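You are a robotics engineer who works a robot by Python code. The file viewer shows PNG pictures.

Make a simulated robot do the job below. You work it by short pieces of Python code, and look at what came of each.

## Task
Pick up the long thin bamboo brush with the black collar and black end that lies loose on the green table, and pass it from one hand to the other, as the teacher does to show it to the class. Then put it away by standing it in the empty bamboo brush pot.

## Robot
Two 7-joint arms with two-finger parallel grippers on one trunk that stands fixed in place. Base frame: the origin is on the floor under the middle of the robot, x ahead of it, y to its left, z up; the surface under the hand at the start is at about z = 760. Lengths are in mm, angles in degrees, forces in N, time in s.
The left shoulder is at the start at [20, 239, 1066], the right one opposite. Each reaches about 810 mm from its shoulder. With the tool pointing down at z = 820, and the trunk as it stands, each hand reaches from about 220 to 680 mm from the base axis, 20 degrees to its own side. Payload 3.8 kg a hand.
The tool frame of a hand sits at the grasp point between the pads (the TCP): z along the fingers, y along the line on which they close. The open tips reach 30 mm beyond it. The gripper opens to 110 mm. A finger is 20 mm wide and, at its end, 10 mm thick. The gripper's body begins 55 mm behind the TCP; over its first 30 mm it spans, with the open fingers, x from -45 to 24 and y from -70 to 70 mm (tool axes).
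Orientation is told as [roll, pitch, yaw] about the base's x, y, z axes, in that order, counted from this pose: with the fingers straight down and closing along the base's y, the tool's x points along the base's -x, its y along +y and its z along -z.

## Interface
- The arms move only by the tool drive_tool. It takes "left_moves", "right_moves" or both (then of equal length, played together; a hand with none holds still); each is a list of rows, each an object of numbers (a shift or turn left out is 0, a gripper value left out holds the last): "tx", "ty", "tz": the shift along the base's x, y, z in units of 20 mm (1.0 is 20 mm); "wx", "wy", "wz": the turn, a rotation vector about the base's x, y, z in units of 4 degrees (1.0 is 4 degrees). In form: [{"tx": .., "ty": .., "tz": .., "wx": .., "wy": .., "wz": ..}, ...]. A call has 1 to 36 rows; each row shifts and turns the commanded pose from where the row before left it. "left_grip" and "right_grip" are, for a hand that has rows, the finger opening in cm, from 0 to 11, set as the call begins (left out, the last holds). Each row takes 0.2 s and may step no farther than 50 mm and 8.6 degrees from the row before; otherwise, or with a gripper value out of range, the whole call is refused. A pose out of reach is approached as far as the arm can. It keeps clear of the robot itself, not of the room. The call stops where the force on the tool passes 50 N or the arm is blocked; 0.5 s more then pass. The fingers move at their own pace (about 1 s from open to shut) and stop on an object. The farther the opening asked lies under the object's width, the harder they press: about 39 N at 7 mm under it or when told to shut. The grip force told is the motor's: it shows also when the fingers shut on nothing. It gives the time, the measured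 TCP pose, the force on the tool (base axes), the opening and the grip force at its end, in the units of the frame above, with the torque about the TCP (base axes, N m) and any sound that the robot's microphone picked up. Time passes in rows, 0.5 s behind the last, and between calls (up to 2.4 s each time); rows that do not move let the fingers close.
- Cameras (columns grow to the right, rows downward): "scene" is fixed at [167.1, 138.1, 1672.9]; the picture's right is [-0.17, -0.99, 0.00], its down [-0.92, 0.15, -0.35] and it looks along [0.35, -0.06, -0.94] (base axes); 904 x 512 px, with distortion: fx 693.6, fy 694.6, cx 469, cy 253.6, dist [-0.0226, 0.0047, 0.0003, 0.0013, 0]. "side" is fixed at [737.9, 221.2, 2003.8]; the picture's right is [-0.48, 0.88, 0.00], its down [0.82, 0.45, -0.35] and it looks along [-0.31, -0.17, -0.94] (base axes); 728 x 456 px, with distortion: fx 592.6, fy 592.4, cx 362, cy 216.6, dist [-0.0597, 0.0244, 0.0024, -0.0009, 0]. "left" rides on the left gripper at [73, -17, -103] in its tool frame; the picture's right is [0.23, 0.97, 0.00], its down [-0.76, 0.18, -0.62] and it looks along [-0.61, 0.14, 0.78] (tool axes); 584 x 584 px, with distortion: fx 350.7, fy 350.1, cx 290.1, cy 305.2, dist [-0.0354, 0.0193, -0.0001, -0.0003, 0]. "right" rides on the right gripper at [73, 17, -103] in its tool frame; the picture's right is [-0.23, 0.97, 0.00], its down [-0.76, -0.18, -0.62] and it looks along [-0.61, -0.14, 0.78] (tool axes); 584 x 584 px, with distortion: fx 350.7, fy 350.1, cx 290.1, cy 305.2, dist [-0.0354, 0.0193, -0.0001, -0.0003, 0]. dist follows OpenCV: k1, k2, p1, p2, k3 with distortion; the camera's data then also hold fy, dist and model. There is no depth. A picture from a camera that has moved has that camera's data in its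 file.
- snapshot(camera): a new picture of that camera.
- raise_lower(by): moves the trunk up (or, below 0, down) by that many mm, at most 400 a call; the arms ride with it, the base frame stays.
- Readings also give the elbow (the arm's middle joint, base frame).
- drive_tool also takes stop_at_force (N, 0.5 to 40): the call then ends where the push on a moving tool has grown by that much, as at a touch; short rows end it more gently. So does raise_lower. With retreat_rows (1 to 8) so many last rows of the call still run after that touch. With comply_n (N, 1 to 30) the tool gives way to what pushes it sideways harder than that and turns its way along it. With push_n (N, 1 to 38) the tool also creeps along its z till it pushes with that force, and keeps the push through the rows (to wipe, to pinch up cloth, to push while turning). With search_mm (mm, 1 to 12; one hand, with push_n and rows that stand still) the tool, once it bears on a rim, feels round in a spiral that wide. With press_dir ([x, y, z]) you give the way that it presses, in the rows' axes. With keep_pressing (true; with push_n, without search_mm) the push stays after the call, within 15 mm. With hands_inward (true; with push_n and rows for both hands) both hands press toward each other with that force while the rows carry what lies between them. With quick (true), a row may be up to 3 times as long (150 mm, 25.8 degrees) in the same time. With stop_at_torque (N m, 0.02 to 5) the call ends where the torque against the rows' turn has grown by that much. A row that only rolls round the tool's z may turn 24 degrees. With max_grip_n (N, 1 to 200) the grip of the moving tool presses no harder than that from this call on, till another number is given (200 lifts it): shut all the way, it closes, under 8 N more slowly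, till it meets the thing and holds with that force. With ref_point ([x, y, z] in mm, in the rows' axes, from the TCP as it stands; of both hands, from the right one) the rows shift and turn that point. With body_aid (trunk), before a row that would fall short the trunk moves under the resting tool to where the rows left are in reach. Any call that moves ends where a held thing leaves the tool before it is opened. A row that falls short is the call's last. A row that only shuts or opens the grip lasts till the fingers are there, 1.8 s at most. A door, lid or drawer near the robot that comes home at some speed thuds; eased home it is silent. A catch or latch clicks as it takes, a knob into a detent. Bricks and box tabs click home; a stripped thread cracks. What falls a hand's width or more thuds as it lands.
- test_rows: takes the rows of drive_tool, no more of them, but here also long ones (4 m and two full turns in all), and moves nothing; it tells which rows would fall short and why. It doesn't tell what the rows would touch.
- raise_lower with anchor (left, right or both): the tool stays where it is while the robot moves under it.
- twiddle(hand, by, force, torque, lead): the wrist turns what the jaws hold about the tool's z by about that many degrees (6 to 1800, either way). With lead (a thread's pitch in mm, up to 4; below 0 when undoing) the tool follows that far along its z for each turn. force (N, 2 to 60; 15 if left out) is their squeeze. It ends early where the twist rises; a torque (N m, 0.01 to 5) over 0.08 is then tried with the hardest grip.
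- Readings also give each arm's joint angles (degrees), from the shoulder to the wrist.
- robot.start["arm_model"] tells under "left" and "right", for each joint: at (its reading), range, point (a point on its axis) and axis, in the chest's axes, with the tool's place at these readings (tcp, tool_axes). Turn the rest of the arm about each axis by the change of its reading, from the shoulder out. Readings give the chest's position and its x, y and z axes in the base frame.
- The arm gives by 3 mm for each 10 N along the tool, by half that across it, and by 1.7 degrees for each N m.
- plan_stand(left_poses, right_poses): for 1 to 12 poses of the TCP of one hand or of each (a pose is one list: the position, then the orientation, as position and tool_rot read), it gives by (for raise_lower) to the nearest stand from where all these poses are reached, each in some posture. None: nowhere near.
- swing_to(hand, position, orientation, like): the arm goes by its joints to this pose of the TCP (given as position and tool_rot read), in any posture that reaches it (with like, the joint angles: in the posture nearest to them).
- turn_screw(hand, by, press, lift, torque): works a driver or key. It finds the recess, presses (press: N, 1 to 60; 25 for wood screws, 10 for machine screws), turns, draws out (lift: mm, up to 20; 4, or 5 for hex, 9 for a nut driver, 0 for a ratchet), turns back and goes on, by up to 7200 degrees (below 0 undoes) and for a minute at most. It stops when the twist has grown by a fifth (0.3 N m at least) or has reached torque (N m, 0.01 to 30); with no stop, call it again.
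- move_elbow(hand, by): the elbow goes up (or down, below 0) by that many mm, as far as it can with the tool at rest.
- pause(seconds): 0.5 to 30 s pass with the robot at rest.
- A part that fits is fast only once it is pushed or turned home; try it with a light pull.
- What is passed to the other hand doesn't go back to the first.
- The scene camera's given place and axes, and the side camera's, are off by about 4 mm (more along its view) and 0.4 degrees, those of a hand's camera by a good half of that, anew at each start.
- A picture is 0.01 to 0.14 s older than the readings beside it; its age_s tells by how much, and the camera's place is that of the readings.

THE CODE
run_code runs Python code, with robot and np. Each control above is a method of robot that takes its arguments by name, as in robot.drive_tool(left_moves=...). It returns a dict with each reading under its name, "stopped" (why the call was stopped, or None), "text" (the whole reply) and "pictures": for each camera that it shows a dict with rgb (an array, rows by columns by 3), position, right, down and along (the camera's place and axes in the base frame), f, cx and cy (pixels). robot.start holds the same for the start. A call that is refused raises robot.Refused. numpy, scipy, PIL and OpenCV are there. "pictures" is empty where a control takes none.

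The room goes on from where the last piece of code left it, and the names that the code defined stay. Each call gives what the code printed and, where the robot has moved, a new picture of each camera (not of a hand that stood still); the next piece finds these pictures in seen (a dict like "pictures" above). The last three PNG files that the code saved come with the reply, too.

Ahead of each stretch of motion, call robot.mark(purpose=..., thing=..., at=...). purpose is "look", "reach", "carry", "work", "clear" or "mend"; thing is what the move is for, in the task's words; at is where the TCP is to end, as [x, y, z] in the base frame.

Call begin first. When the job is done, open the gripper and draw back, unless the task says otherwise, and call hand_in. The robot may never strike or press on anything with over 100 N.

Request:
begin()

```text
The code runs in /workdir/runs/start0.
time_s: 0.0
left_position: [467.8, 315.7, 1023.1]
left_tool_rot: [-0.1, 0.0, 0.0]
left_ft_force: [0.7, -0.3, -0.6]
left_ft_torque: [0.0, 0.01, -0.03]
left_grip_width: 109.9
left_finger_force: 0.1
left_joint angles: [92.2, 50.2, -66.5, 90.6, 91.8, -115.2, 41.2]
left_elbow: [243.1, 469.8, 1084.8]
right_position: [506.7, -148.3, 1075.1]
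right_tool_rot: [0.0, 0.0, 0.0]
right_ft_force: [-0.3, 0.1, 0.0]
right_ft_torque: [-0.04, -0.02, 0.02]
right_grip_width: 110.0
right_finger_force: 0.0
right_joint angles: [101.7, 23.6, -71.5, 73.0, -85.9, 115.2, -127.9]
right_elbow: [316.8, -343.4, 1137.1]
trunk travel left (down, up): [-163.0, 407.0]
chest position: [0.5, -0.3, 1066.8]
chest axes: [[1.0, 0.0, 0.0], [0.0, 1.0, 0.0], [0.0, 0.0, 1.0]]
at 0 s; pictures: scene, right, left, side
```

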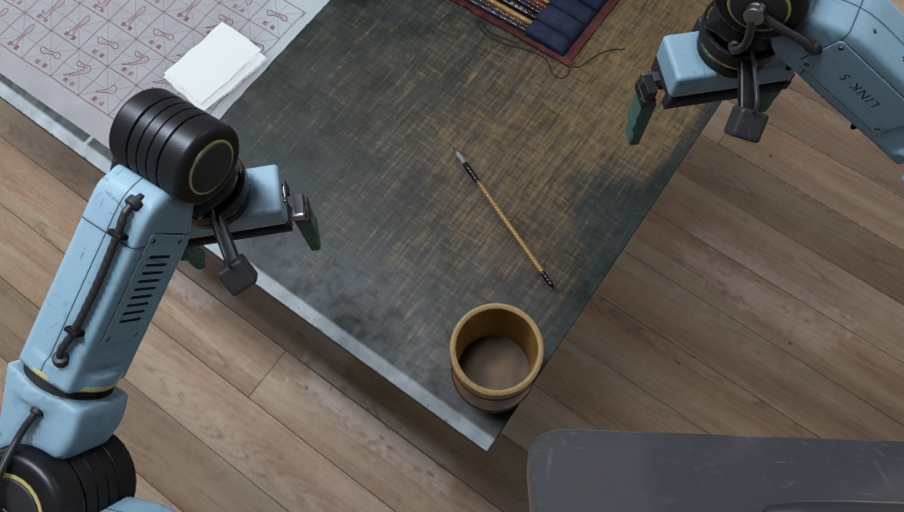

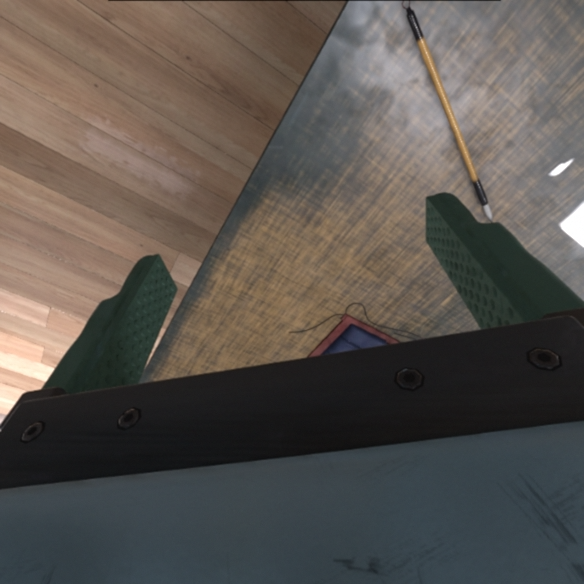

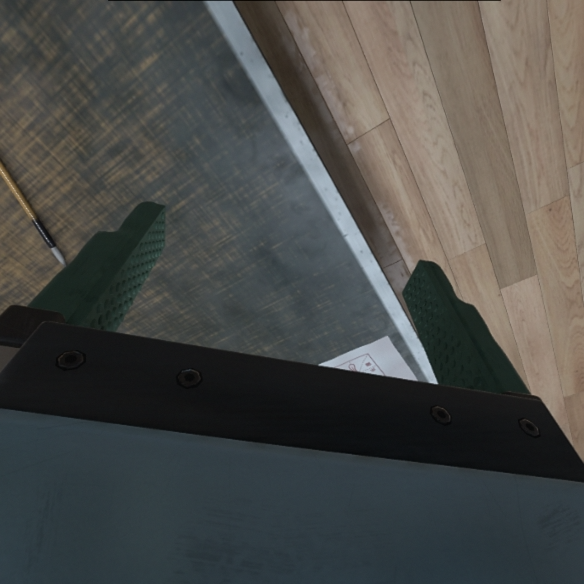

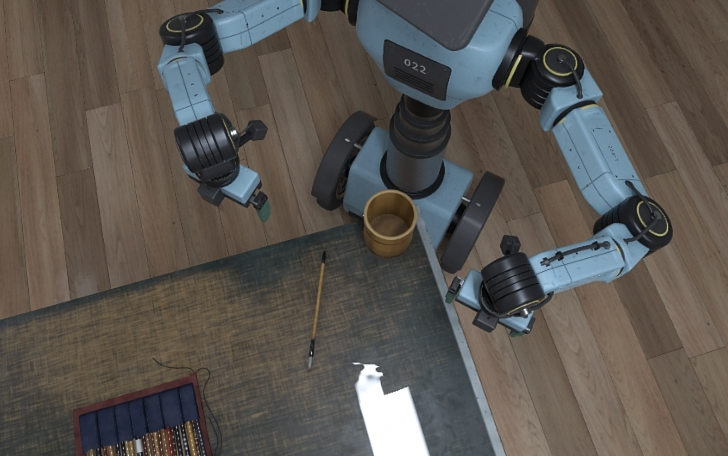

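```python
import cv2, json
from PIL import Image
S=robot.start
print(S.keys())
for k,p in S['pictures'].items():
    print(k,{a:(b if a!='rgb' else b.shape) for a,b in p.items()})
print(json.dumps(S['arm_model'],default=lambda o:np.array(o).tolist()))
def crop(p,x0,y0,x1,y1,s,name):
    im=Image.fromarray(p['rgb']).crop((x0,y0,x1,y1)).resize(((x1-x0)*s,(y1-y0)*s),Image.BICUBIC); im.save(name)
P=S['pictures']
crop(P['scene'],430,130,590,310,6,'a.png')
crop(P['scene'],430,285,570,435,7,'b.png')
crop(P['side'],280,175,440,385,5,'c.png')
```

```text
dict_keys(['stopped', 'text', 'time_s', 'left_position', 'left_tool_rot', 'left_ft_force', 'left_ft_torque', 'left_grip_width', 'left_finger_force', 'left_joint angles', 'left_elbow', 'right_position', 'right_tool_rot', 'right_ft_force', 'right_ft_torque', 'right_grip_width', 'right_finger_force', 'right_joint angles', 'right_elbow', 'trunk travel left (down, up)', 'chest position', 'chest axes', 'pictures', 'arm_model'])
scene {'position': array([ 167.1,  138.1, 1672.9]), 'right': array([-0.1652, -0.9863,  0.    ]), 'down': array([-0.9226,  0.1546, -0.3534]), 'along': array([ 0.3485, -0.0584, -0.9355]), 'f': 693.6, 'cx': 469.0, 'cy': 253.6, 'fy': 694.6, 'dist': array([-0.0226,  0.0047,  0.0003,  0.0013,  0.    ]), 'model': 'radial', 'age_s': 0.027, 'rgb': (512, 904, 3)}
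right {'position': array([ 433.2, -132. , 1177.7]), 'right': array([ 2.266e-01,  9.740e-01, -6.000e-04]), 'down': array([ 0.7622, -0.177 ,  0.6226]), 'along': array([ 0.6063, -0.1415, -0.7826]), 'f': 350.7, 'cx': 290.1, 'cy': 305.2, 'fy': 350.1, 'dist': array([-0.0354,  0.0193, -0.0001, -0.0003,  0.    ]), 'model': 'radial', 'age_s': 0.023, 'rgb': (584, 584, 3)}
left {'position': array([ 394.4,  296. , 1126.5]), 'right': array([-2.271e-01,  9.739e-01,  3.000e-04]), 'down': array([0.761 , 0.1772, 0.6241]), 'along': array([ 0.6077,  0.1419, -0.7814]), 'f': 350.7, 'cx': 290.1, 'cy': 305.2, 'fy': 350.1, 'dist': array([-0.0354,  0.0193, -0.0001, -0.0003,  0.    ]), 'model': 'radial', 'age_s': 0.027, 'rgb': (584, 584, 3)}
side {'position': array([ 737.9,  221.2, 2003.8]), 'right': array([-0.4782,  0.8783,  0.    ]), 'down': array([ 0.8233,  0.4483, -0.3481]), 'along': array([-0.3057, -0.1664, -0.9375]), 'f': 592.6, 'cx': 362.0, 'cy': 216.6, 'fy': 592.4, 'dist': array([-0.0597,  0.0244,  0.0024, -0.0009,  0.    ]), 'model': 'radial', 'age_s': 0.033, 'rgb': (456, 728, 3)}
{"left": {"at": [92.16, 50.17, -66.47, 90.62, 91.82, -115.17, 41.15], "range": [[-66.0, 170.0], [-23.0, 147.0], [-147.0, 147.0], [2.0, 144.0], [-164.0, 164.0], [-115.0, 115.0], [-172.0, 172.0]], "point": [[20.0, 169.8, 0.0], [20.0, 238.8, 0.0], [81.9, 313.1, 2.3], [246.7, 469.0, 20.4], [330.8, 434.9, 61.7], [468.7, 314.4, 147.8], [468.7, 314.4, 92.8]], "axis": [[0.0, -1.0, 0.0], [-0.0377, 0.0, 0.9993], [-0.64, -0.768, -0.0241], [0.341, -0.2557, -0.9046], [-0.6816, 0.5954, -0.4252], [-0.6579, -0.7531, 0.0001], [0.0001, 0.0, 1.0]], "slides": [false, false, false, false, false, false, false], "tcp": [468.7, 314.4, -42.2], "tool_axes": [[-1.0, -0.0002, 0.0001], [-0.0002, 1.0, 0.0], [-0.0001, 0.0, -1.0]]}, "right":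 {"at": [101.68, 23.62, -71.48, 73.03, -85.93, 115.16, -127.93], "range": [[-66.0, 170.0], [-23.0, 147.0], [-147.0, 147.0], [2.0, 144.0], [-164.0, 164.0], [-115.0, 115.0], [-172.0, 172.0]], "point": [[20.0, -169.8, 0.0], [20.0, -238.8, 0.0], [106.8, -277.6, 17.9], [318.4, -342.3, 71.3], [394.1, -293.1, 113.7], [506.6, -148.7, 199.7], [506.7, -148.7, 144.7]], "axis": [[0.0, -1.0, 0.0], [0.2025, 0.0, -0.9793], [0.8972, -0.4007, 0.1855], [-0.3166, -0.291, 0.9028], [0.5563, 0.714, 0.4252], [-0.7888, 0.6146, 0.0], [0.0, 0.0, -1.0]], "slides": [false, false, false, false, false, false, false], "tcp": [506.7, -148.7, 9.7], "tool_axes": [[-1.0, 0.0, 0.0], [0.0, 1.0, 0.0], [0.0, 0.0, -1.0]]}}
at 0 s; pictures: a.png, b.png, c.png
```

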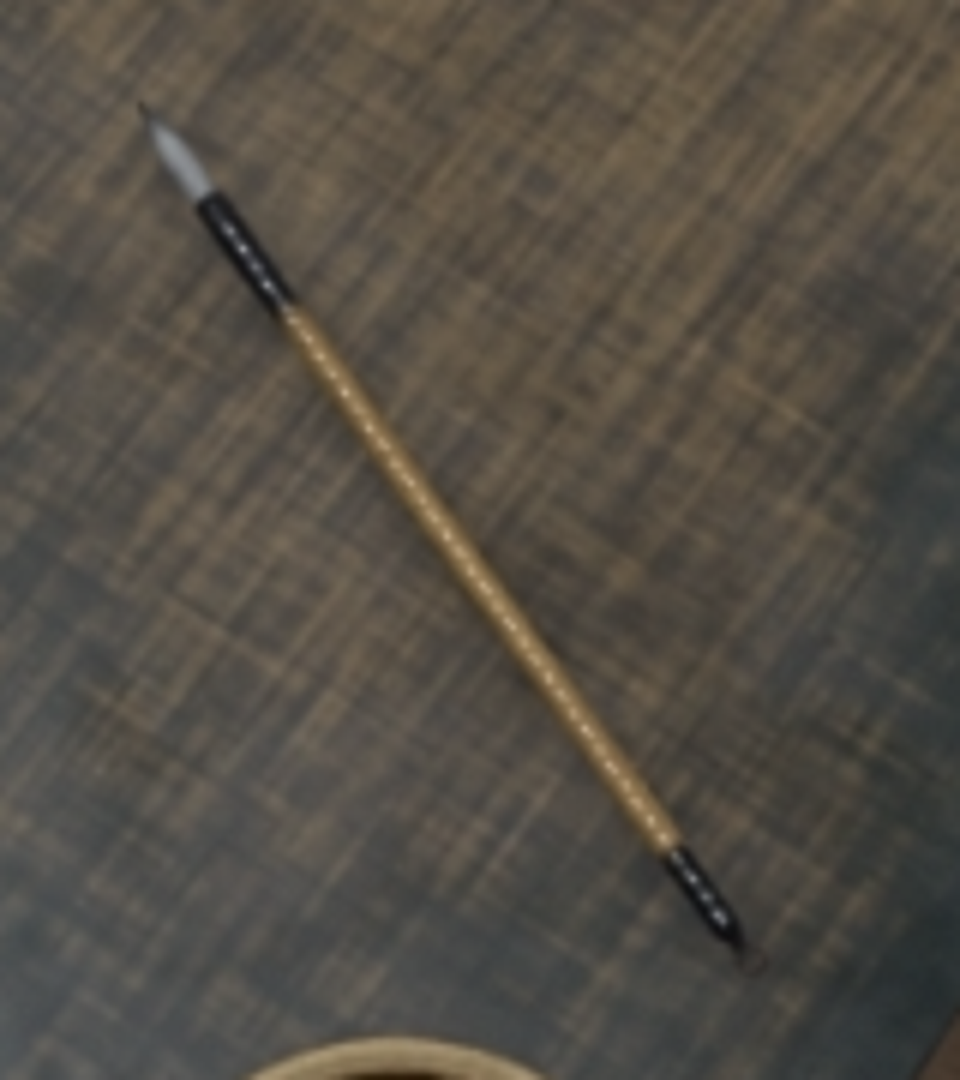

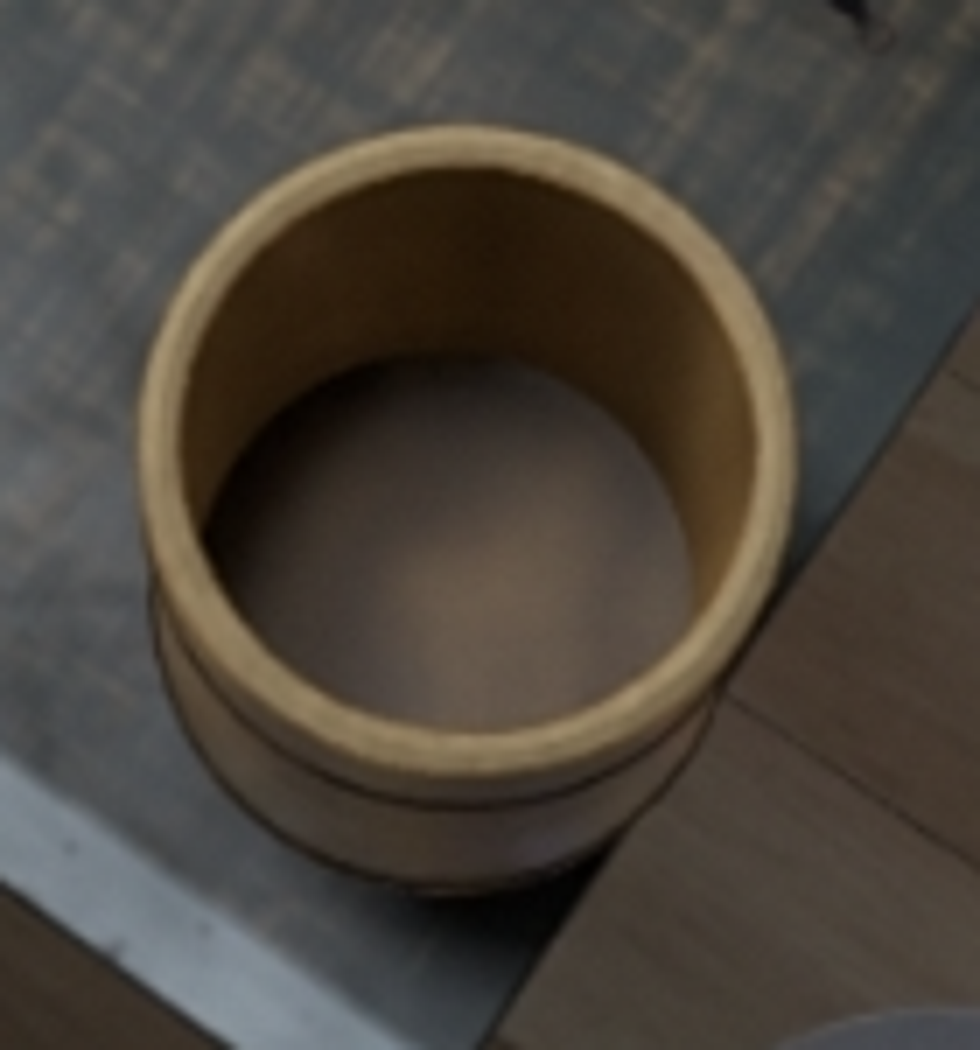

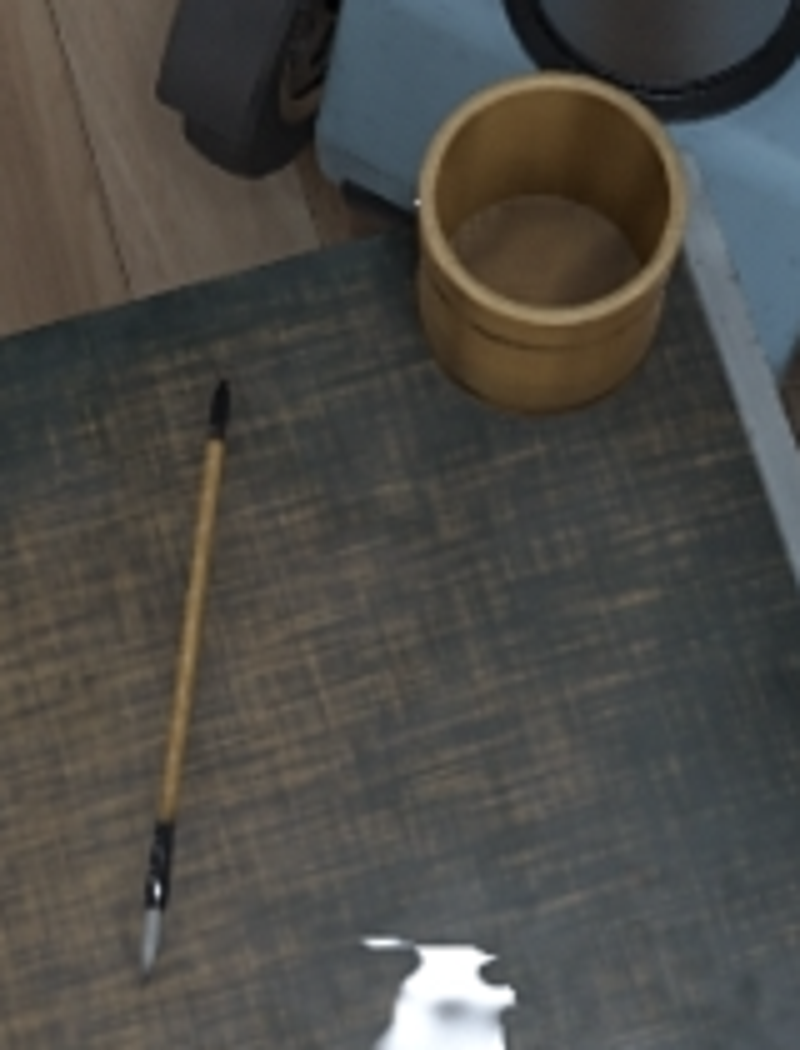

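```python
crop(P['right'],380,0,520,240,5,'a.png')
crop(P['left'],0,140,100,290,6,'b.png')
def ray(p,u,v):
    K=np.array([[p['f'],0,p['cx']],[0,p['fy'],p['cy']],[0,0,1.]])
    x,y=cv2.undistortPoints(np.array([[[u,v]]],float),K,np.array(p['dist'],float))[0,0]
    d=x*p['right']+y*p['down']+p['along']
    return np.array(p['position'],float),d/np.linalg.norm(d)
def onz(p,u,v,z):
    o,d=ray(p,u,v); return o+d*(z-o[2])/d[2]
def tri(rs):
    A=np.zeros((3,3));b=np.zeros(3)
    for o,d in rs:
        M=np.eye(3)-np.outer(d,d);A+=M;b+=M@o
    x=np.linalg.solve(A,b)
    return x,[round(float(np.linalg.norm(np.cross(x-o,d))),1) for o,d in rs]
def proj(p,X):
    X=np.atleast_2d(np.array(X,float))-p['position']
    c=np.stack([X@p['right'],X@p['down'],X@p['along']],1)
    K=np.array([[p['f'],0,p['cx']],[0,p['fy'],p['cy']],[0,0,1.]])
    return cv2.projectPoints(c,np.zeros(3),np.zeros(3),K,np.array(p['dist'],float))[0][:,0]
def cp(x0,y0,s,u,v): return x0+(u+.5)/s-.5,y0+(v+.5)/s-.5
np.set_printoptions(precision=1,suppress=True)
for n,a,b in [('hair tip',(140,103),(145,982)),('collar top',(207,197),(155,908)),('collar bottom',(287,311),(165,823)),('end start',(671,850),(216,438)),('end',(738,945),(224,381))]:
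    ra=ray(P['scene'],*cp(430,130,6,*a)); rb=ray(P['side'],*cp(280,175,5,*b))
    print(n,tri([ra,rb]),onz(P['scene'],*cp(430,130,6,*a),765),onz(P['side'],*cp(280,175,5,*b),765))
print('rim',tri([ray(P['scene'],*cp(430,285,7,468,450)),ray(P['side'],*cp(280,175,5,552,198))]))
```

```text
hair tip (array([680.1,  71.2, 760.3]), [5.5, 5.5]) [676.5  77.  765. ] [680.8  66.3 765. ]
collar top (array([652.2,  59.2, 758.4]), [5.2, 5.2]) [647.9  64.9 765. ] [653.1  54.9 765. ]
collar bottom (array([619.8,  44.7, 754.8]), [5.1, 5.1]) [614.   50.8 765. ] [621.1  41.1 765. ]
end start (array([465.7, -19.2, 758.4]), [4.9, 4.9]) [463.  -13.2 765. ] [467.2 -22.9 765. ]
end (array([441. , -29.9, 756.1]), [4.5, 4.5]) [437.9 -23.7 765. ] [443.1 -32.7 765. ]
rim (array([340.5,  73.2, 882.8]), [3.7, 3.7])
at 0 s; pictures: a.png, b.png
```

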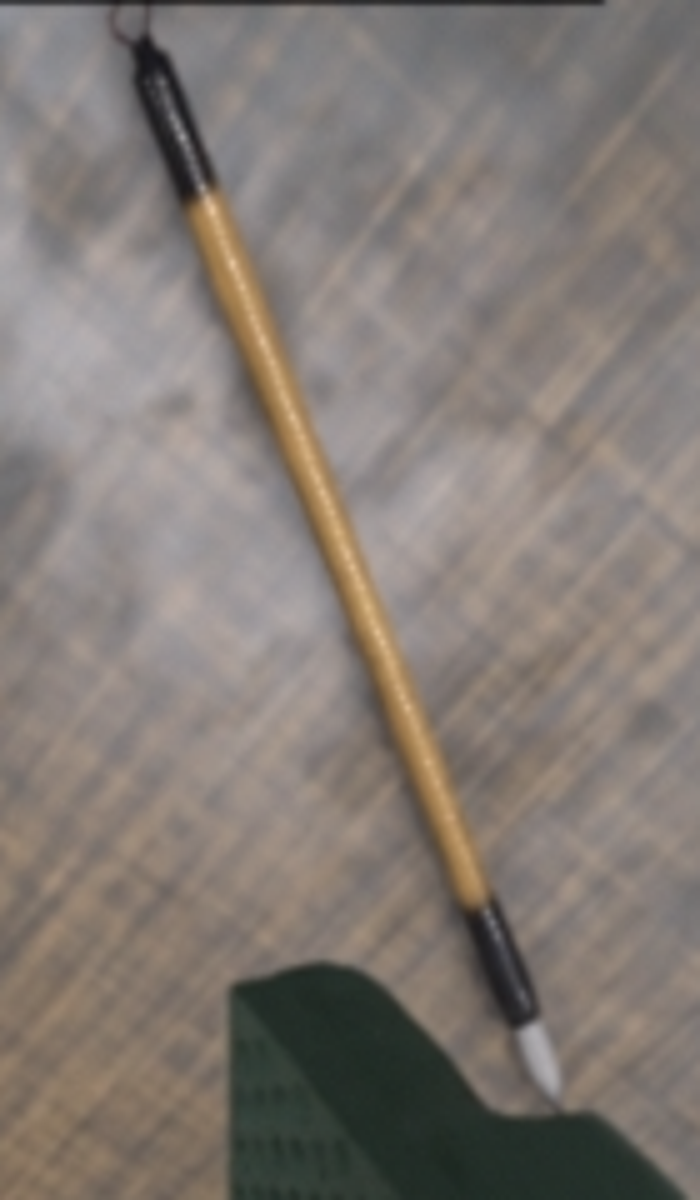

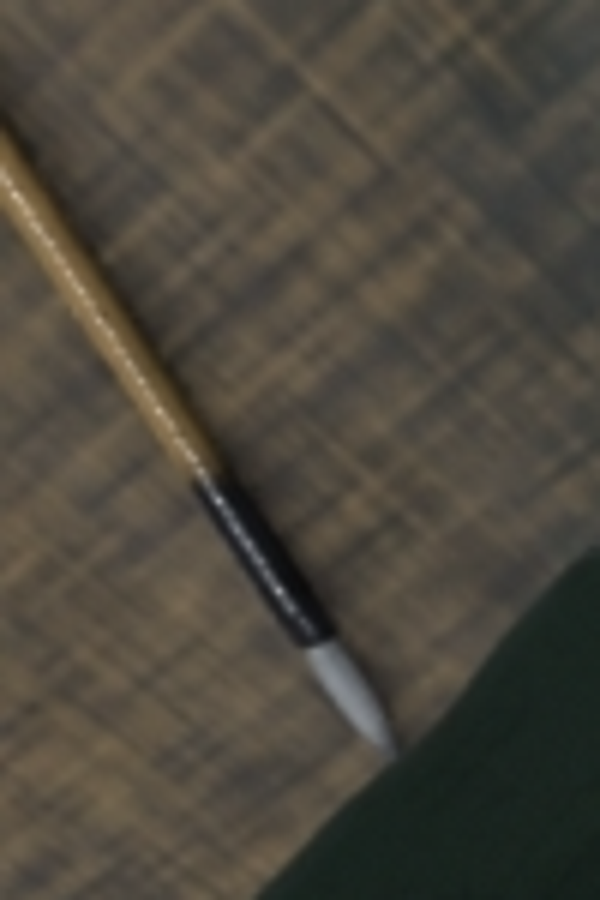

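```python
obs={'collar top':dict(scene=(207,197),side=(155,908),right=(527,1022),left=(319,644)),
'collar bottom':dict(scene=(287,311),side=(165,823),right=(479,903),left=(210,479)),
'end start':dict(scene=(671,850),side=(216,438),right=(202,194)),
'end':dict(scene=(738,945),side=(224,381),right=(143,38))}
cr=dict(scene=(430,130,6),side=(280,175,5),right=(380,0,5),left=(0,140,6))
for n,o in obs.items():
    rs={k:ray(P[k],*cp(*cr[k],*v)) for k,v in o.items()}
    print(n,'all',tri(list(rs.values())))
    if 'left' in rs: print('   hands',tri([rs['left'],rs['right']]))
    for k,v in o.items(): print('   ',k,onz(P[k],*cp(*cr[k],*v),764.5))
from scipy.optimize import least_squares
def circ(pts):
    pts=np.array(pts)[:,:2]
    r=least_squares(lambda q:np.linalg.norm(pts-q[:2],axis=1)-q[2],[*pts.mean(0),50]); return r.x,np.abs(r.fun).max()
for z in (875,885,895):
    print(z,circ([onz(P['scene'],*cp(430,285,7,*q),z) for q in [(468,124),(138,445),(797,450),(468,776)]]),
      circ([onz(P['scene'],*cp(430,285,7,*q),z) for q in [(468,167),(181,445),(757,450),(468,736)]]),
      circ([onz(P['side'],*cp(280,175,5,*q),z) for q in [(552,72),(419,200),(686,200),(552,325)]]))
for z in (760,770,780):
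    print('floor',z,circ([onz(P['scene'],*cp(430,285,7,*q),z) for q in [(205,535),(260,425),(350,368),(450,352),(550,376),(640,450),(693,590)]]),
      circ([onz(P['side'],*cp(280,175,5,*q),z) for q in [(452,243),(490,205),(542,193),(600,213),(640,265)]]))
print('foot',circ([onz(P['side'],*cp(280,175,5,*q),760) for q in [(425,335),(465,390),(535,415),(605,392),(652,340)]]))
```

```text
collar top all (array([653.2,  62.8, 761.5]), [3.5, 8.3, 2.4, 5.3])
   hands (array([655.6,  66.7, 759.9]), [1.1, 1.1])
    scene [648.2  64.9 764.5]
    side [653.1  54.8 764.5]
    right [652.   64.1 764.5]
    left [653.6  69.4 764.5]
collar bottom all (array([620.6,  48.6, 760. ]), [4.0, 8.2, 2.9, 5.3])
   hands (array([622.6,  52.6, 759.2]), [1.5, 1.5])
    scene [614.2  50.7 764.5]
    side [621.   41.  764.5]
    right [618.6  49.7 764.5]
    left [621.   55.8 764.5]
end start all (array([465.6, -16.7, 766.3]), [4.5, 6.2, 2.5])
    scene [463.2 -13.3 764.5]
    side [467.1 -23.  764.5]
    right [466.4 -13.6 764.5]
end all (array([440.8, -27. , 764.8]), [4.1, 6.2, 2.7])
    scene [438.1 -23.8 764.5]
    side [443.  -32.8 764.5]
    right [440.9 -24.  764.5]
875 (array([343.1,  76.2,  55.2]), np.float64(0.14679704309170205)) (array([342.5,  76. ,  48.2]), np.float64(0.08387867492486123)) (array([337.3,  68.3,  54.7]), np.float64(0.34339172845867694))
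885 (array([340.9,  77. ,  54.5]), np.float64(0.1449572506318475)) (array([340.3,  76.8,  47.6]), np.float64(0.08282743181943175)) (array([340.8,  69.6,  54.2]), np.float64(0.34034963146919495))
895 (array([338.7,  77.7,  53.8]), np.float64(0.14311745833234113)) (array([338.1,  77.6,  47. ]), np.float64(0.08177618903715)) (array([344.4,  71. ,  53.7]), np.float64(0.3373075377086465))
floor 760 (array([340.6,  76.9,  47. ]), np.float64(0.5884828985539912)) (array([337.6,  68.6,  45.3]), np.float64(0.4764199621598877))
floor 770 (array([338.7,  77.6,  46.5]), np.float64(0.5820365962451959)) (array([340.8,  69.9,  44.9]), np.float64(0.47258960463042854))
floor 780 (array([336.8,  78.2,  46. ]), np.float64(0.5755902956603336)) (array([344.1,  71.1,  44.5]), np.float64(0.4687592461921781))
foot (array([342.3,  69.3,  53.1]), np.float64(1.146123795065975))
at 0 s; pictures: none, as the robot has not moved
```

```python
from scipy.spatial.transform import Rotation as Rot, Slerp
R0=np.diag([-1.,1,-1])
def rpy2R(r): return Rot.from_euler('xyz',r,degrees=True).as_matrix()@R0
def R2rpy(R): return Rot.from_matrix(R@R0.T).as_euler('xyz',degrees=True)
def unit(v): v=np.array(v,float); return v/np.linalg.norm(v)
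def Rxz(x,z):
    x=unit(x); z=np.array(z,float); z=unit(z-x*(z@x)); return np.stack([x,np.cross(z,x),z],1)
def az(a,el=0): a=np.radians(a);e=np.radians(el); return np.array([np.cos(a)*np.cos(e),np.sin(a)*np.cos(e),np.sin(e)])
def row(p0,Ra,p1,Rb):
    d=(np.array(p1,float)-p0)/20; w=Rot.from_matrix(Rb@Ra.T).as_rotvec(degrees=True)/4
    return dict(tx=float(d[0]),ty=float(d[1]),tz=float(d[2]),wx=float(w[0]),wy=float(w[1]),wz=float(w[2]))
def rows_of(poses): return [row(np.array(a[0],float),a[1],b[0],b[1]) for a,b in zip(poses[:-1],poses[1:])]
AM=S['arm_model']; chest=np.array(S['chest position'])
def fk(h,q,ch=chest):
    m=AM[h]; R=np.eye(3); t=np.zeros(3); pts=[]
    for i in range(7):
        p=np.array(m['point'][i]); a=unit(m['axis'][i])
        pts.append(R@p+t+ch)
        Ri=Rot.from_rotvec(a*np.radians(q[i]-m['at'][i])).as_matrix()
        t=t+R@(p-Ri@p); R=R@Ri
    return R@np.array(m['tcp'])+t+ch, R@np.array(m['tool_axes']).T, np.array(pts)
def ik(h,p,R,q0):
    rg=np.array(AM[h]['range']); q0=np.clip(q0,rg[:,0]+.01,rg[:,1]-.01)
    def f(q):
        a,B,_=fk(h,q); return np.r_[a-p,Rot.from_matrix(B@R.T).as_rotvec(degrees=True)*3,0.02*(q-q0)]
    r=least_squares(f,q0,bounds=(rg[:,0],rg[:,1])); return r.x,np.linalg.norm(r.fun[:6])
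def track(h,poses,q,n=10):
    for a,b in zip(poses[:-1],poses[1:]):
        sl=Slerp([0,1],Rot.from_matrix([a[1],b[1]])); em=0
        for t in np.linspace(0,1,n+1)[1:]:
            q,e=ik(h,np.array(a[0])*(1-t)+np.array(b[0])*t,sl(t).as_matrix(),q); em=max(em,e)
        print(h,np.array(b[0]),q,'err %.1f'%em,'elbow',fk(h,q)[2][3])
    return q
E=np.array([441.,-24,763]); bd=az(22.8)
pr0=(np.array(S['right_position']),rpy2R(S['right_tool_rot'])); pl0=(np.array(S['left_position']),rpy2R(S['left_tool_rot']))
G=E+bd*90; Rg=rpy2R([0,0,22.8])
for ar,al in [(60,-70),(45,-80),(80,-80)]:
    b=np.array([0,0,1.]); Hp=np.array([500,40,960.])
    Rr=Rxz(-b,az(ar)); Rl=Rxz(b,az(al))
    PR=[pr0,(G+[0,0,110],Rg),(G+[0,0,28],Rg),(G+[0,0,110],Rg),(Hp-27*Rr[:,2],Rr)]
    bl=az(al,68); Rf=Rxz(bl,az(al))
    PL=[pl0,(Hp+90*b-90*Rl[:,2],Rl),(Hp+90*b-10*Rl[:,2],Rl),(np.array([341,76,910])+180*bl,Rf),(np.array([341,76,768])+180*bl,Rf)]
    print(ar,al)
    track('right',PR,np.array(S['right_joint angles'])); track('left',PL,np.array(S['left_joint angles']))
    print(robot.test_rows(right_moves=rows_of(PR))['text']); print(robot.test_rows(left_moves=rows_of(PL))['text'])
```

```text
60 -70
right [524.   10.9 873. ] [  85.1    3.   -81.9   62.   -98.    94.6 -144.5] err 0.0 elbow [ 343.2 -226.5 1043.3]
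right [524.   10.9 791. ] [  78.     2.2  -85.6   59.1 -102.2   87.2 -146. ] err 0.0 elbow [ 337.3 -221.8 1001.9]
right [524.   10.9 873. ] [  85.1    3.   -81.9   62.   -98.    94.6 -144.5] err 0.0 elbow [ 343.2 -226.5 1043.3]
right [486.5  16.6 960. ] [  54.1   36.3  -65.6  111.9 -147.7   13.1 -149.1] err 0.0 elbow [ 251.2 -408.1  914.9]
left [ 469.2  124.6 1050. ] [ 60.5  59.3 -56.3 113.6 139.9 -24.6 121.9] err 0.0 elbow [190.3 503.2 989.8]
left [ 496.6   49.4 1050. ] [ 71.2  47.8 -68.7 108.3 131.3 -16.5 130.1] err 0.0 elbow [ 248.2  458.9 1000.6]
left [ 364.1   12.6 1076.9] [ 143.5   40.1 -132.4  133.3  136.8    4.   162.6] err 0.0 elbow [ 191.4  429.6 1264.5]
left [364.1  12.6 934.9] [ 125.4   31.4 -144.3  134.4  130.8   26.4  150.2] err 0.0 elbow [ 266.   391.8 1211.9]
every row is in reach
every row is in reach
45 -80
right [524.   10.9 873. ] [  85.1    3.   -81.9   62.   -98.    94.6 -144.5] err 0.0 elbow [ 343.2 -226.5 1043.3]
right [524.   10.9 791. ] [  78.     2.2  -85.6   59.1 -102.2   87.2 -146. ] err 0.0 elbow [ 337.3 -221.8 1001.9]
right [524.   10.9 873. ] [  85.1    3.   -81.9   62.   -98.    94.6 -144.5] err 0.0 elbow [ 343.2 -226.5 1043.3]
right [480.9  20.9 960. ] [  31.8   20.1  -43.3  119.2 -164.    36.4 -157.4] err 0.0 elbow [ 201.8 -331.1  814.8]
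left [ 484.4  128.6 1050. ] [ 60.5  53.2 -52.9 101.6 147.2 -41.7 113.6] err 0.0 elbow [213.8 482.5 978.1]
left [ 498.3   49.8 1050. ] [ 66.4  43.2 -60.2  99.8 140.3 -33.2 118.7] err 0.0 elbow [257.9 440.4 979.1]
left [ 352.7    9.6 1076.9] [ 115.2   50.1 -101.4  129.8  114.9  -18.4  172. ] err 0.0 elbow [ 230.1  467.4 1158.9]
left [352.7   9.6 934.9] [ 116.    40.4 -132.9  130.8  106.4   10.   164.2] err 0.0 elbow [ 262.6  431.  1162.3]
every row is in reach
every row is in reach
80 -80
right [524.   10.9 873. ] [  85.1    3.   -81.9   62.   -98.    94.6 -144.5] err 0.0 elbow [ 343.2 -226.5 1043.3]
right [524.   10.9 791. ] [  78.     2.2  -85.6   59.1 -102.2   87.2 -146. ] err 0.0 elbow [ 337.3 -221.8 1001.9]
right [524.   10.9 873. ] [  85.1    3.   -81.9   62.   -98.    94.6 -144.5] err 0.0 elbow [ 343.2 -226.5 1043.3]
right [495.3  13.4 960. ] [ 100.3   31.4 -124.1   96.  -119.7  -34.8 -148.8] err 2.4 elbow [ 306.9 -386.  1101.9]
left [ 484.4  128.6 1050. ] [ 60.5  53.2 -52.9 101.6 147.2 -41.7 113.6] err 0.0 elbow [213.8 482.5 978.1]
left [ 498.3   49.8 1050. ] [ 66.4  43.2 -60.2  99.8 140.3 -33.2 118.7] err 0.0 elbow [257.9 440.4 979.1]
left [ 352.7    9.6 1076.9] [ 115.2   50.1 -101.4  129.8  114.9  -18.4  172. ] err 0.0 elbow [ 230.1  467.4 1158.9]
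left [352.7   9.6 934.9] [ 116.    40.4 -132.9  130.8  106.4   10.   164.2] err 0.0 elbow [ 262.6  431.  1162.3]
right hand would fall short: row 4 (row 4: joint 7 at its end (1 is at the shoulder); short by 29.0 mm and 33.0 degrees; another posture of the arm reaches the last pose; with body_aid the robot looks for a place from which the rows are in reach)
every row is in reach
at 0 s; pictures: scene, side
```

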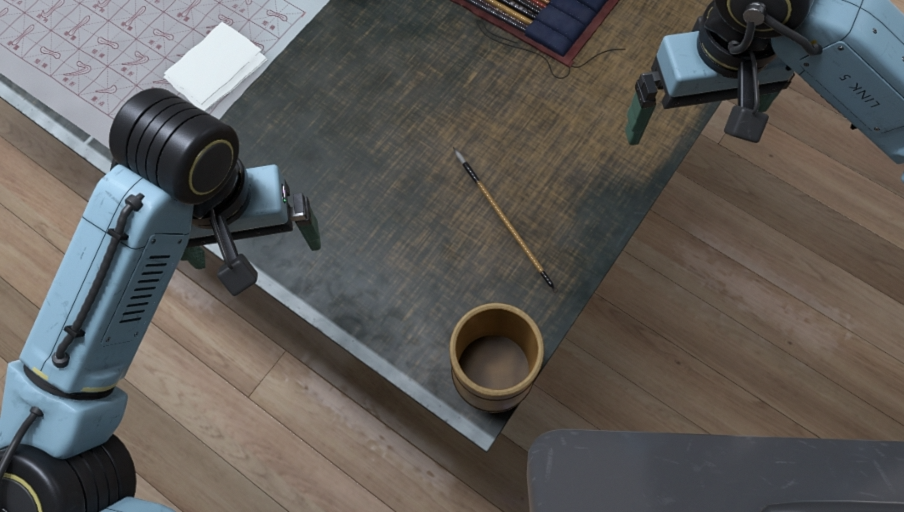

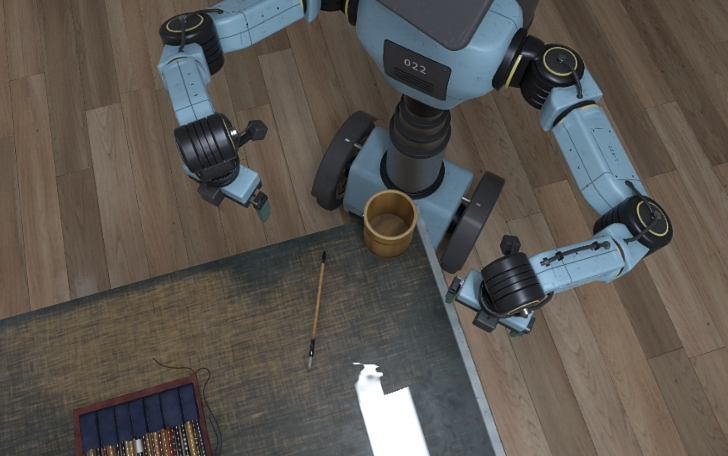

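```python
def Rleft(b,a,gam):
    R=Rxz(b,az(a)); g=np.radians(gam)
    return Rxz(np.cos(g)*R[:,0]+np.sin(g)*R[:,2], -np.sin(g)*R[:,0]+np.cos(g)*R[:,2])
G=E+bd*85
for ar,el,al,af,gam in [(22.8,55,-70,-70,22),(30,60,-80,-75,25),(22.8,60,-85,-85,25)]:
    b=az(ar,el); Hp=np.array([490,10,950.])
    Rr=Rxz(-b,az(ar,-45)); Rl=Rleft(b,al,gam)
    PR=[pr0,(G+[0,0,110],Rg),(G+[0,0,28],Rg),(G+[0,0,110],Rg),(Hp-27*Rr[:,2],Rr)]
    bl=az(af,68); Rf=Rleft(bl,af,gam)
    PL=[pl0,(Hp+92*b-90*Rl[:,2],Rl),(Hp+92*b-10*Rl[:,2],Rl),(np.array([341,76,910])+177*bl-10*Rf[:,2],Rf),(np.array([341,76,768])+177*bl-10*Rf[:,2],Rf),(np.array([341,76,768])+177*bl-130*Rf[:,2],Rf)]
    print(ar,el,al,af,gam, 'left z',Rl[:,2]*10,'turn',np.degrees(Rot.from_matrix(Rl@R0.T).magnitude()))
    track('right',PR,np.array(S['right_joint angles'])); track('left',PL,np.array(S['left_joint angles']))
    print(robot.test_rows(right_moves=rows_of(PR))['text']); print(robot.test_rows(left_moves=rows_of(PL))['text'])
```

```text
22.8 55 -70 -70 22 left z [ 1.3 -9.5 -2.9] turn 144.03188660754108
right [519.4   8.9 873. ] [  84.9    3.9  -81.8   64.1  -98.    94.8 -143.3] err 0.0 elbow [ 343.3 -231.9 1042.4]
right [519.4   8.9 791. ] [  77.9    3.2  -85.7   61.3 -102.3   87.4 -144.8] err 0.0 elbow [ 337.3 -227.5 1001. ]
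right [519.4   8.9 873. ] [  84.9    3.9  -81.8   64.1  -98.    94.8 -143.3] err 0.0 elbow [ 343.3 -231.9 1042.4]
right [469.6   1.4 965.5] [  83.    26.2  -81.4  121.6 -144.7   80.1 -107.1] err 0.0 elbow [ 321.  -355.2 1034.3]
left [ 526.7  115.9 1051.1] [ 82.5  47.7 -72.   88.4 141.1 -51.1 158.4] err 0.0 elbow [ 257.4  458.1 1045. ]
left [ 537.3   39.9 1028.2] [ 82.4  38.3 -75.7  86.6 136.9 -43.1 160.9] err 0.0 elbow [ 290.   415.6 1038.4]
left [ 361.2   20.5 1081.1] [ 148.9   34.7 -127.2  124.8  137.4  -24.3  172. ] err 0.0 elbow [ 179.9  402.8 1295.8]
left [361.2  20.5 939.1] [ 141.4   19.8 -147.   132.   138.2    7.1  161.9] err 0.0 elbow [ 232.7  332.3 1292.6]
left [ 331.7  101.6 1022.4] [ 156.9   46.3 -146.4  138.   138.2  -18.7  157.9] err 0.0 elbow [ 135.2  460.  1273.1]
every row is in reach
every row is in reach
30 60 -80 -75 25 left z [ 0.4 -9.7 -2.3] turn 135.29814973307063
right [519.4   8.9 873. ] [  84.9    3.9  -81.8   64.1  -98.    94.8 -143.3] err 0.0 elbow [ 343.3 -231.9 1042.4]
right [519.4   8.9 791. ] [  77.9    3.2  -85.7   61.3 -102.3   87.4 -144.8] err 0.0 elbow [ 337.3 -227.5 1001. ]
right [519.4   8.9 873. ] [  84.9    3.9  -81.8   64.1  -98.    94.8 -143.3] err 0.0 elbow [ 343.3 -231.9 1042.4]
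right [469.8  -1.7 963.5] [  78.2   30.7  -79.3  124.  -149.6   71.3 -113.3] err 0.0 elbow [ 307.5 -378.8 1012.4]
left [ 525.8  120.5 1050.4] [ 79.7  45.8 -69.   83.6 146.3 -57.6 143.9] err 0.0 elbow [ 263.   450.4 1033.7]
left [ 529.4   42.7 1032. ] [ 79.7  37.4 -72.3  84.  142.5 -48.7 146.3] err 0.0 elbow [ 290.8  412.1 1027. ]
left [ 356.4   18.5 1081.4] [ 141.2   37.2 -118.   122.2  132.9  -34.1  172. ] err 0.0 elbow [ 202.1  412.6 1270.5]
left [356.4  18.5 939.4] [ 138.6   23.2 -142.4  129.9  123.7   -2.2  171.9] err 0.0 elbow [ 238.6  348.7 1279.1]
left [ 335.2   97.6 1027.2] [ 147.4   50.4 -133.9  133.8  131.7  -30.4  161.3] err 0.0 elbow [ 157.3  473.1 1243. ]
every row is in reach
every row is in reach
22.8 60 -85 -85 25 left z [-0.5 -9.7 -2.4] turn 131.1824754891018
right [519.4   8.9 873. ] [  84.9    3.9  -81.8   64.1  -98.    94.8 -143.3] err 0.0 elbow [ 343.3 -231.9 1042.4]
right [519.4   8.9 791. ] [  77.9    3.2  -85.7   61.3 -102.3   87.4 -144.8] err 0.0 elbow [ 337.3 -227.5 1001. ]
right [519.4   8.9 873. ] [  84.9    3.9  -81.8   64.1  -98.    94.8 -143.3] err 0.0 elbow [ 343.3 -231.9 1042.4]
right [468.4   0.9 963.5] [  80.9   27.1  -82.5  123.8 -152.4   79.2 -105. ] err 0.0 elbow [ 317.8 -359.8 1023.3]
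left [ 536.9  115.  1051.7] [ 82.8  40.7 -71.6  74.2 149.5 -66.  139.6] err 0.0 elbow [ 282.2  427.6 1043.1]
left [ 532.9   37.5 1032.1] [ 81.8  33.8 -74.   77.  146.5 -56.3 141.6] err 0.0 elbow [ 302.4  394.3 1034.5]
left [ 346.2   16.7 1081.4] [117.8  41.7 -92.1 120.  121.7 -51.1 172. ] err 0.0 elbow [ 251.2  431.  1187.4]
left [346.2  16.7 939.4] [ 118.7   38.  -119.8  127.5  107.8  -25.3  172. ] err 0.0 elbow [ 264.3  416.7 1183.6]
left [ 339.1   98.3 1027.2] [ 124.8   56.8 -109.6  128.6  126.9  -46.1  156. ] err 0.0 elbow [ 190.3  492.8 1172.9]
every row is in reach
every row is in reach
at 0 s; pictures: scene, side
```

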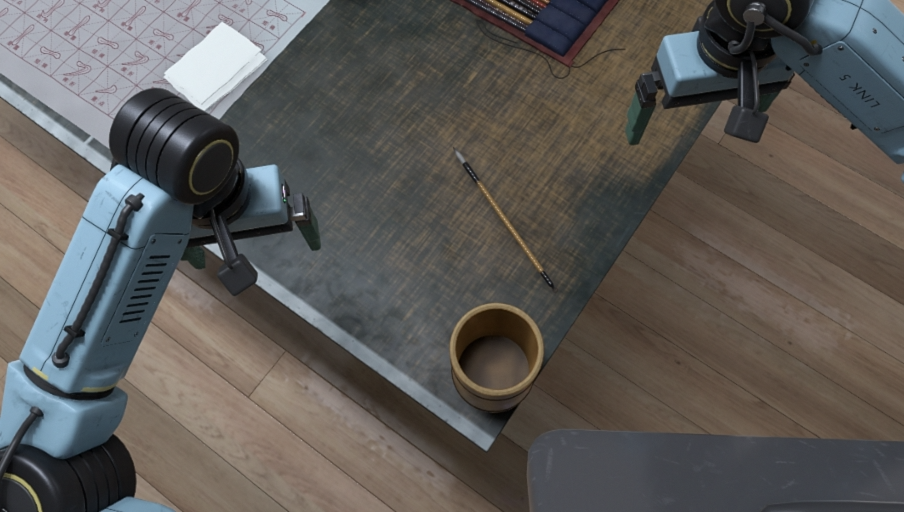

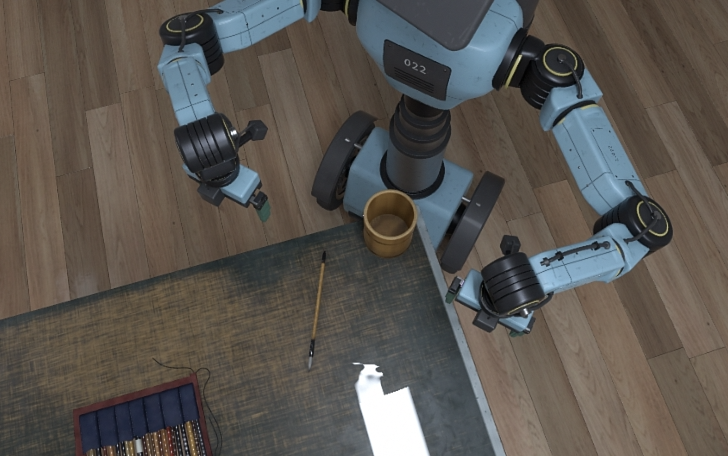

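```python
for a1,el,a2,af,gam in [(-20,60,80,70,22),(-30,60,85,70,22),(-10,55,85,75,22)]:
    b=az(a1,el); Hp=np.array([510,50,950.])
    R1=Rxz(-b,az(a1,-45)); R2=Rleft(b,a2,gam)
    P1=[pl0,(G+[0,0,110],Rg),(G+[0,0,28],Rg),(G+[0,0,110],Rg),(Hp-27*R1[:,2],R1)]
    bl=az(af,68); Rf=Rleft(bl,af,gam)
    P2=[pr0,(Hp+92*b-90*R2[:,2],R2),(Hp+92*b-10*R2[:,2],R2),(np.array([341,76,910])+177*bl-10*Rf[:,2],Rf),(np.array([341,76,768])+177*bl-10*Rf[:,2],Rf),(np.array([341,76,768])+177*bl-130*Rf[:,2],Rf)]
    print(a1,el,a2,af,gam, 'z2',R2[:,2]*10,'turn',np.degrees(Rot.from_matrix(R2@R0.T).magnitude()),np.degrees(Rot.from_matrix(Rf@R2.T).magnitude()))
    track('left',P1,np.array(S['left_joint angles'])); track('right',P2,np.array(S['right_joint angles']))
    print(robot.test_rows(left_moves=rows_of(P1))['text']); print(robot.test_rows(right_moves=rows_of(P2))['text'])
```

```text
-20 60 80 70 22 z2 [ 0.2  9.7 -2.5] turn 134.94218381269408 39.314889067931304
left [519.4   8.9 873. ] [ 82.3   6.7 -77.5  67.3  78.3 -97.6  81.8] err 0.0 elbow [ 342.   247.3 1029.6]
left [519.4   8.9 791. ] [ 75.3   6.2 -81.3  64.6  73.8 -90.   80.1] err 0.0 elbow [334.7 244.  989.2]
left [519.4   8.9 873. ] [ 82.3   6.7 -77.5  67.3  78.3 -97.6  81.8] err 0.0 elbow [ 342.   247.3 1029.6]
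left [488.   58.  963.5] [ 84.4  37.3 -85.6 125.6  29.8 -73.   75.6] err 0.0 elbow [ 293.8  410.2 1042.3]
right [ 551.1  -52.7 1052.6] [ 77.8  32.4 -62.2  75.3 -45.6  59.4 -28.3] err 0.0 elbow [ 303.1 -389.9 1019.8]
right [ 553.    24.6 1032.2] [ 77.7  23.5 -65.6  72.9 -49.3  52.4 -27. ] err 0.0 elbow [ 322.5 -343.  1013.4]
right [ 361.2  131.5 1081.1] [114.8  15.3 -88.3 109.2 -87.8  48.8  33. ] err 0.0 elbow [ 309.6 -295.6 1201.3]
right [361.2 131.5 939.1] [ 101.4   14.3 -100.   115.6 -115.4   41.7   47. ] err 0.0 elbow [ 334.9 -290.3 1124.8]
right [ 331.7   50.4 1022.4] [112.   30.3 -93.7 128.9 -98.   44.8  39.7] err 0.0 elbow [ 293.1 -376.2 1175.1]
every row is in reach
every row is in reach
-30 60 85 70 22 z2 [ 0.1  9.9 -1.5] turn 134.28083220377886 43.321835575024764
left [519.4   8.9 873. ] [ 82.3   6.7 -77.5  67.3  78.3 -97.6  81.8] err 0.0 elbow [ 342.   247.3 1029.6]
left [519.4   8.9 791. ] [ 75.3   6.2 -81.3  64.6  73.8 -90.   80.1] err 0.0 elbow [334.7 244.  989.2]
left [519.4   8.9 873. ] [ 82.3   6.7 -77.5  67.3  78.3 -97.6  81.8] err 0.0 elbow [ 342.   247.3 1029.6]
left [489.8  61.7 963.5] [ 80.9  42.2 -81.4 124.8  34.8 -61.3  63.2] err 0.0 elbow [ 276.6  433.1 1030.3]
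right [ 549.2  -62.  1043.2] [ 73.4  33.3 -59.8  75.2 -40.2  58.9 -37.5] err 0.0 elbow [ 296.4 -394.8 1000. ]
right [ 549.8   17.1 1031.2] [ 74.1  24.5 -63.3  73.5 -43.7  51.6 -35.9] err 0.0 elbow [ 316.8 -348.9  996.3]
right [ 361.2  131.5 1081.1] [118.4  15.3 -92.  109.2 -85.2  45.1  32.7] err 0.0 elbow [ 301.5 -295.6 1217.4]
right [361.2 131.5 939.1] [ 105.    13.5 -103.4  115.6 -115.3   38.2   49.6] err 0.0 elbow [ 331.6 -286.6 1142.9]
right [ 331.7   50.4 1022.4] [116.4  29.9 -98.1 128.9 -96.9  40.7  40.5] err 0.0 elbow [ 285.7 -374.4 1194.1]
every row is in reach
every row is in reach
-10 55 85 75 22 z2 [-1.   9.6 -2.7] turn 133.22191040756152 41.96314674226537
left [519.4   8.9 873. ] [ 82.3   6.7 -77.5  67.3  78.3 -97.6  81.8] err 0.0 elbow [ 342.   247.3 1029.6]
left [519.4   8.9 791. ] [ 75.3   6.2 -81.3  64.6  73.8 -90.   80.1] err 0.0 elbow [334.7 244.  989.2]
left [519.4   8.9 873. ] [ 82.3   6.7 -77.5  67.3  78.3 -97.6  81.8] err 0.0 elbow [ 342.   247.3 1029.6]
left [488.2  53.8 965.5] [ 88.6  30.9 -87.  122.3  35.7 -84.4  82.9] err 0.0 elbow [ 312.2  378.7 1061.2]
right [ 571.4  -45.3 1049.6] [ 86.8  25.7 -75.7  57.6 -30.   69.4 -37.1] err 0.0 elbow [ 323.4 -353.1 1057.4]
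right [ 563.    31.3 1028.1] [ 85.3  18.6 -77.4  58.8 -31.9  61.  -36. ] err 0.0 elbow [ 334.8 -314.6 1047.4]
right [ 356.3  133.1 1081.1] [ 130.9   13.7 -105.5  108.3  -65.7   30.5   17.7] err 0.0 elbow [ 267.7 -287.6 1270.2]
right [356.3 133.1 939.1] [ 120.6    8.  -118.5  114.8 -112.3   18.5   54.8] err 0.0 elbow [ 305.8 -258.4 1218.8]
right [ 334.    49.7 1022.4] [ 133.8   25.7 -116.9  126.9  -79.4   20.6   25.8] err 0.0 elbow [ 247.9 -355.  1266.1]
every row is in reach
every row is in reach
at 0 s; pictures: scene, side
```

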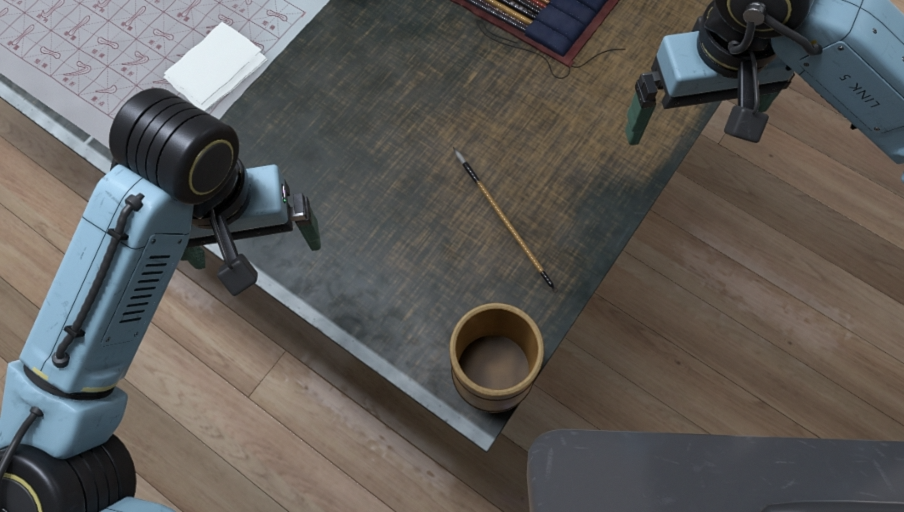

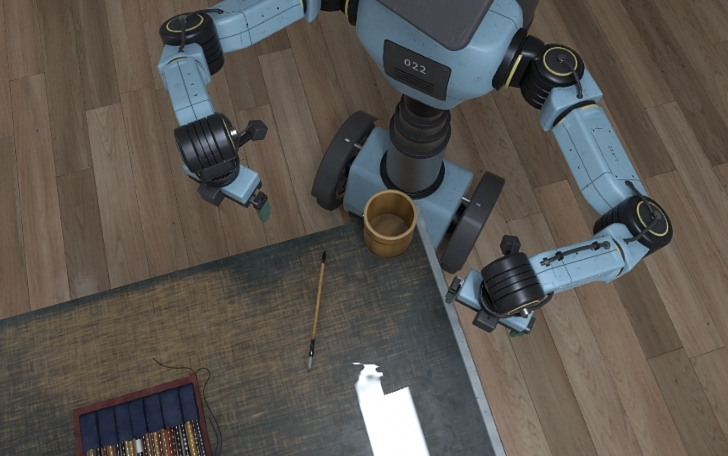

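```python
cur={'left':(pl0[0].copy(),rpy2R([0,0,0])),'right':(pr0[0].copy(),pr0[1].copy())}
def ease(t): return t*t*(3-2*t)
def bez(ps,t):
    ps=[np.array(p,float) for p in ps]
    while len(ps)>1: ps=[a*(1-t)+b*t for a,b in zip(ps[:-1],ps[1:])]
    return ps[0]
def path(start,ctrl,R1,n,r0=0.,r1=1.,t0=0.,t1=1.):
    sl=Slerp([0,1],Rot.from_matrix([start[1],R1])); out=[]
    for t in np.linspace(0,1,n+1):
        out.append((bez([start[0]]+list(ctrl),ease(np.clip((t-t0)/(t1-t0),0,1))),sl(ease(np.clip((t-r0)/(r1-r0),0,1))).as_matrix()))
    return out
def show(r):
    for k in r:
        if k in('stopped','time_s','chest position') or any(s in k for s in('_position','tool_rot','ft_force','grip_width','finger_force','joint','sound')): print(k,r[k])
def meas(r,h): return np.array(r[h+'_position']),rpy2R(r[h+'_tool_rot'])
pre=np.array([G[0]+1,G[1]+1,840.])
pa=path(cur['left'],[pre+[0,15,80],pre],Rg,14)
robot.mark(purpose='reach',thing='bamboo brush',at=[float(G[0]),float(G[1]),790.])
r=robot.drive_tool(left_moves=rows_of(pa),left_grip=4.0); cur['left']=pa[-1]; print(r['text'])
```

```text
time_s: 3.1
left_position: [520.7, 7.3, 842.0]
left_tool_rot: [-0.1, -0.3, 22.6]
left_ft_force: [0.6, 0.5, -0.3]
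left_ft_torque: [0.01, -0.02, 0.02]
left_grip_width: 40.6
left_finger_force: 0.0
left_joint angles: [85.0, 6.9, -88.1, 66.0, 84.7, -89.2, 81.8]
left_elbow: [341.9, 248.1, 1035.7]
right_position: [506.7, -148.2, 1075.1]
right_tool_rot: [0.0, 0.0, 0.0]
right_ft_force: [0.1, -0.4, -0.2]
right_ft_torque: [0.01, 0.0, 0.0]
right_grip_width: 110.0
right_finger_force: 0.0
right_joint angles: [101.8, 23.6, -71.5, 72.9, -85.9, 115.2, -128.0]
right_elbow: [316.8, -343.4, 1137.1]
left joints allow a turn about the tool's z of: [250.0, -90.0]
trunk travel left (down, up): [-163.0, 407.0]
chest position: [-0.4, -0.5, 1064.8]
chest axes: [[1.0, 0.0, 0.0], [0.0, 1.0, 0.0], [0.0, 0.0, 1.0]]
at 3 s; pictures: scene, left, side
```

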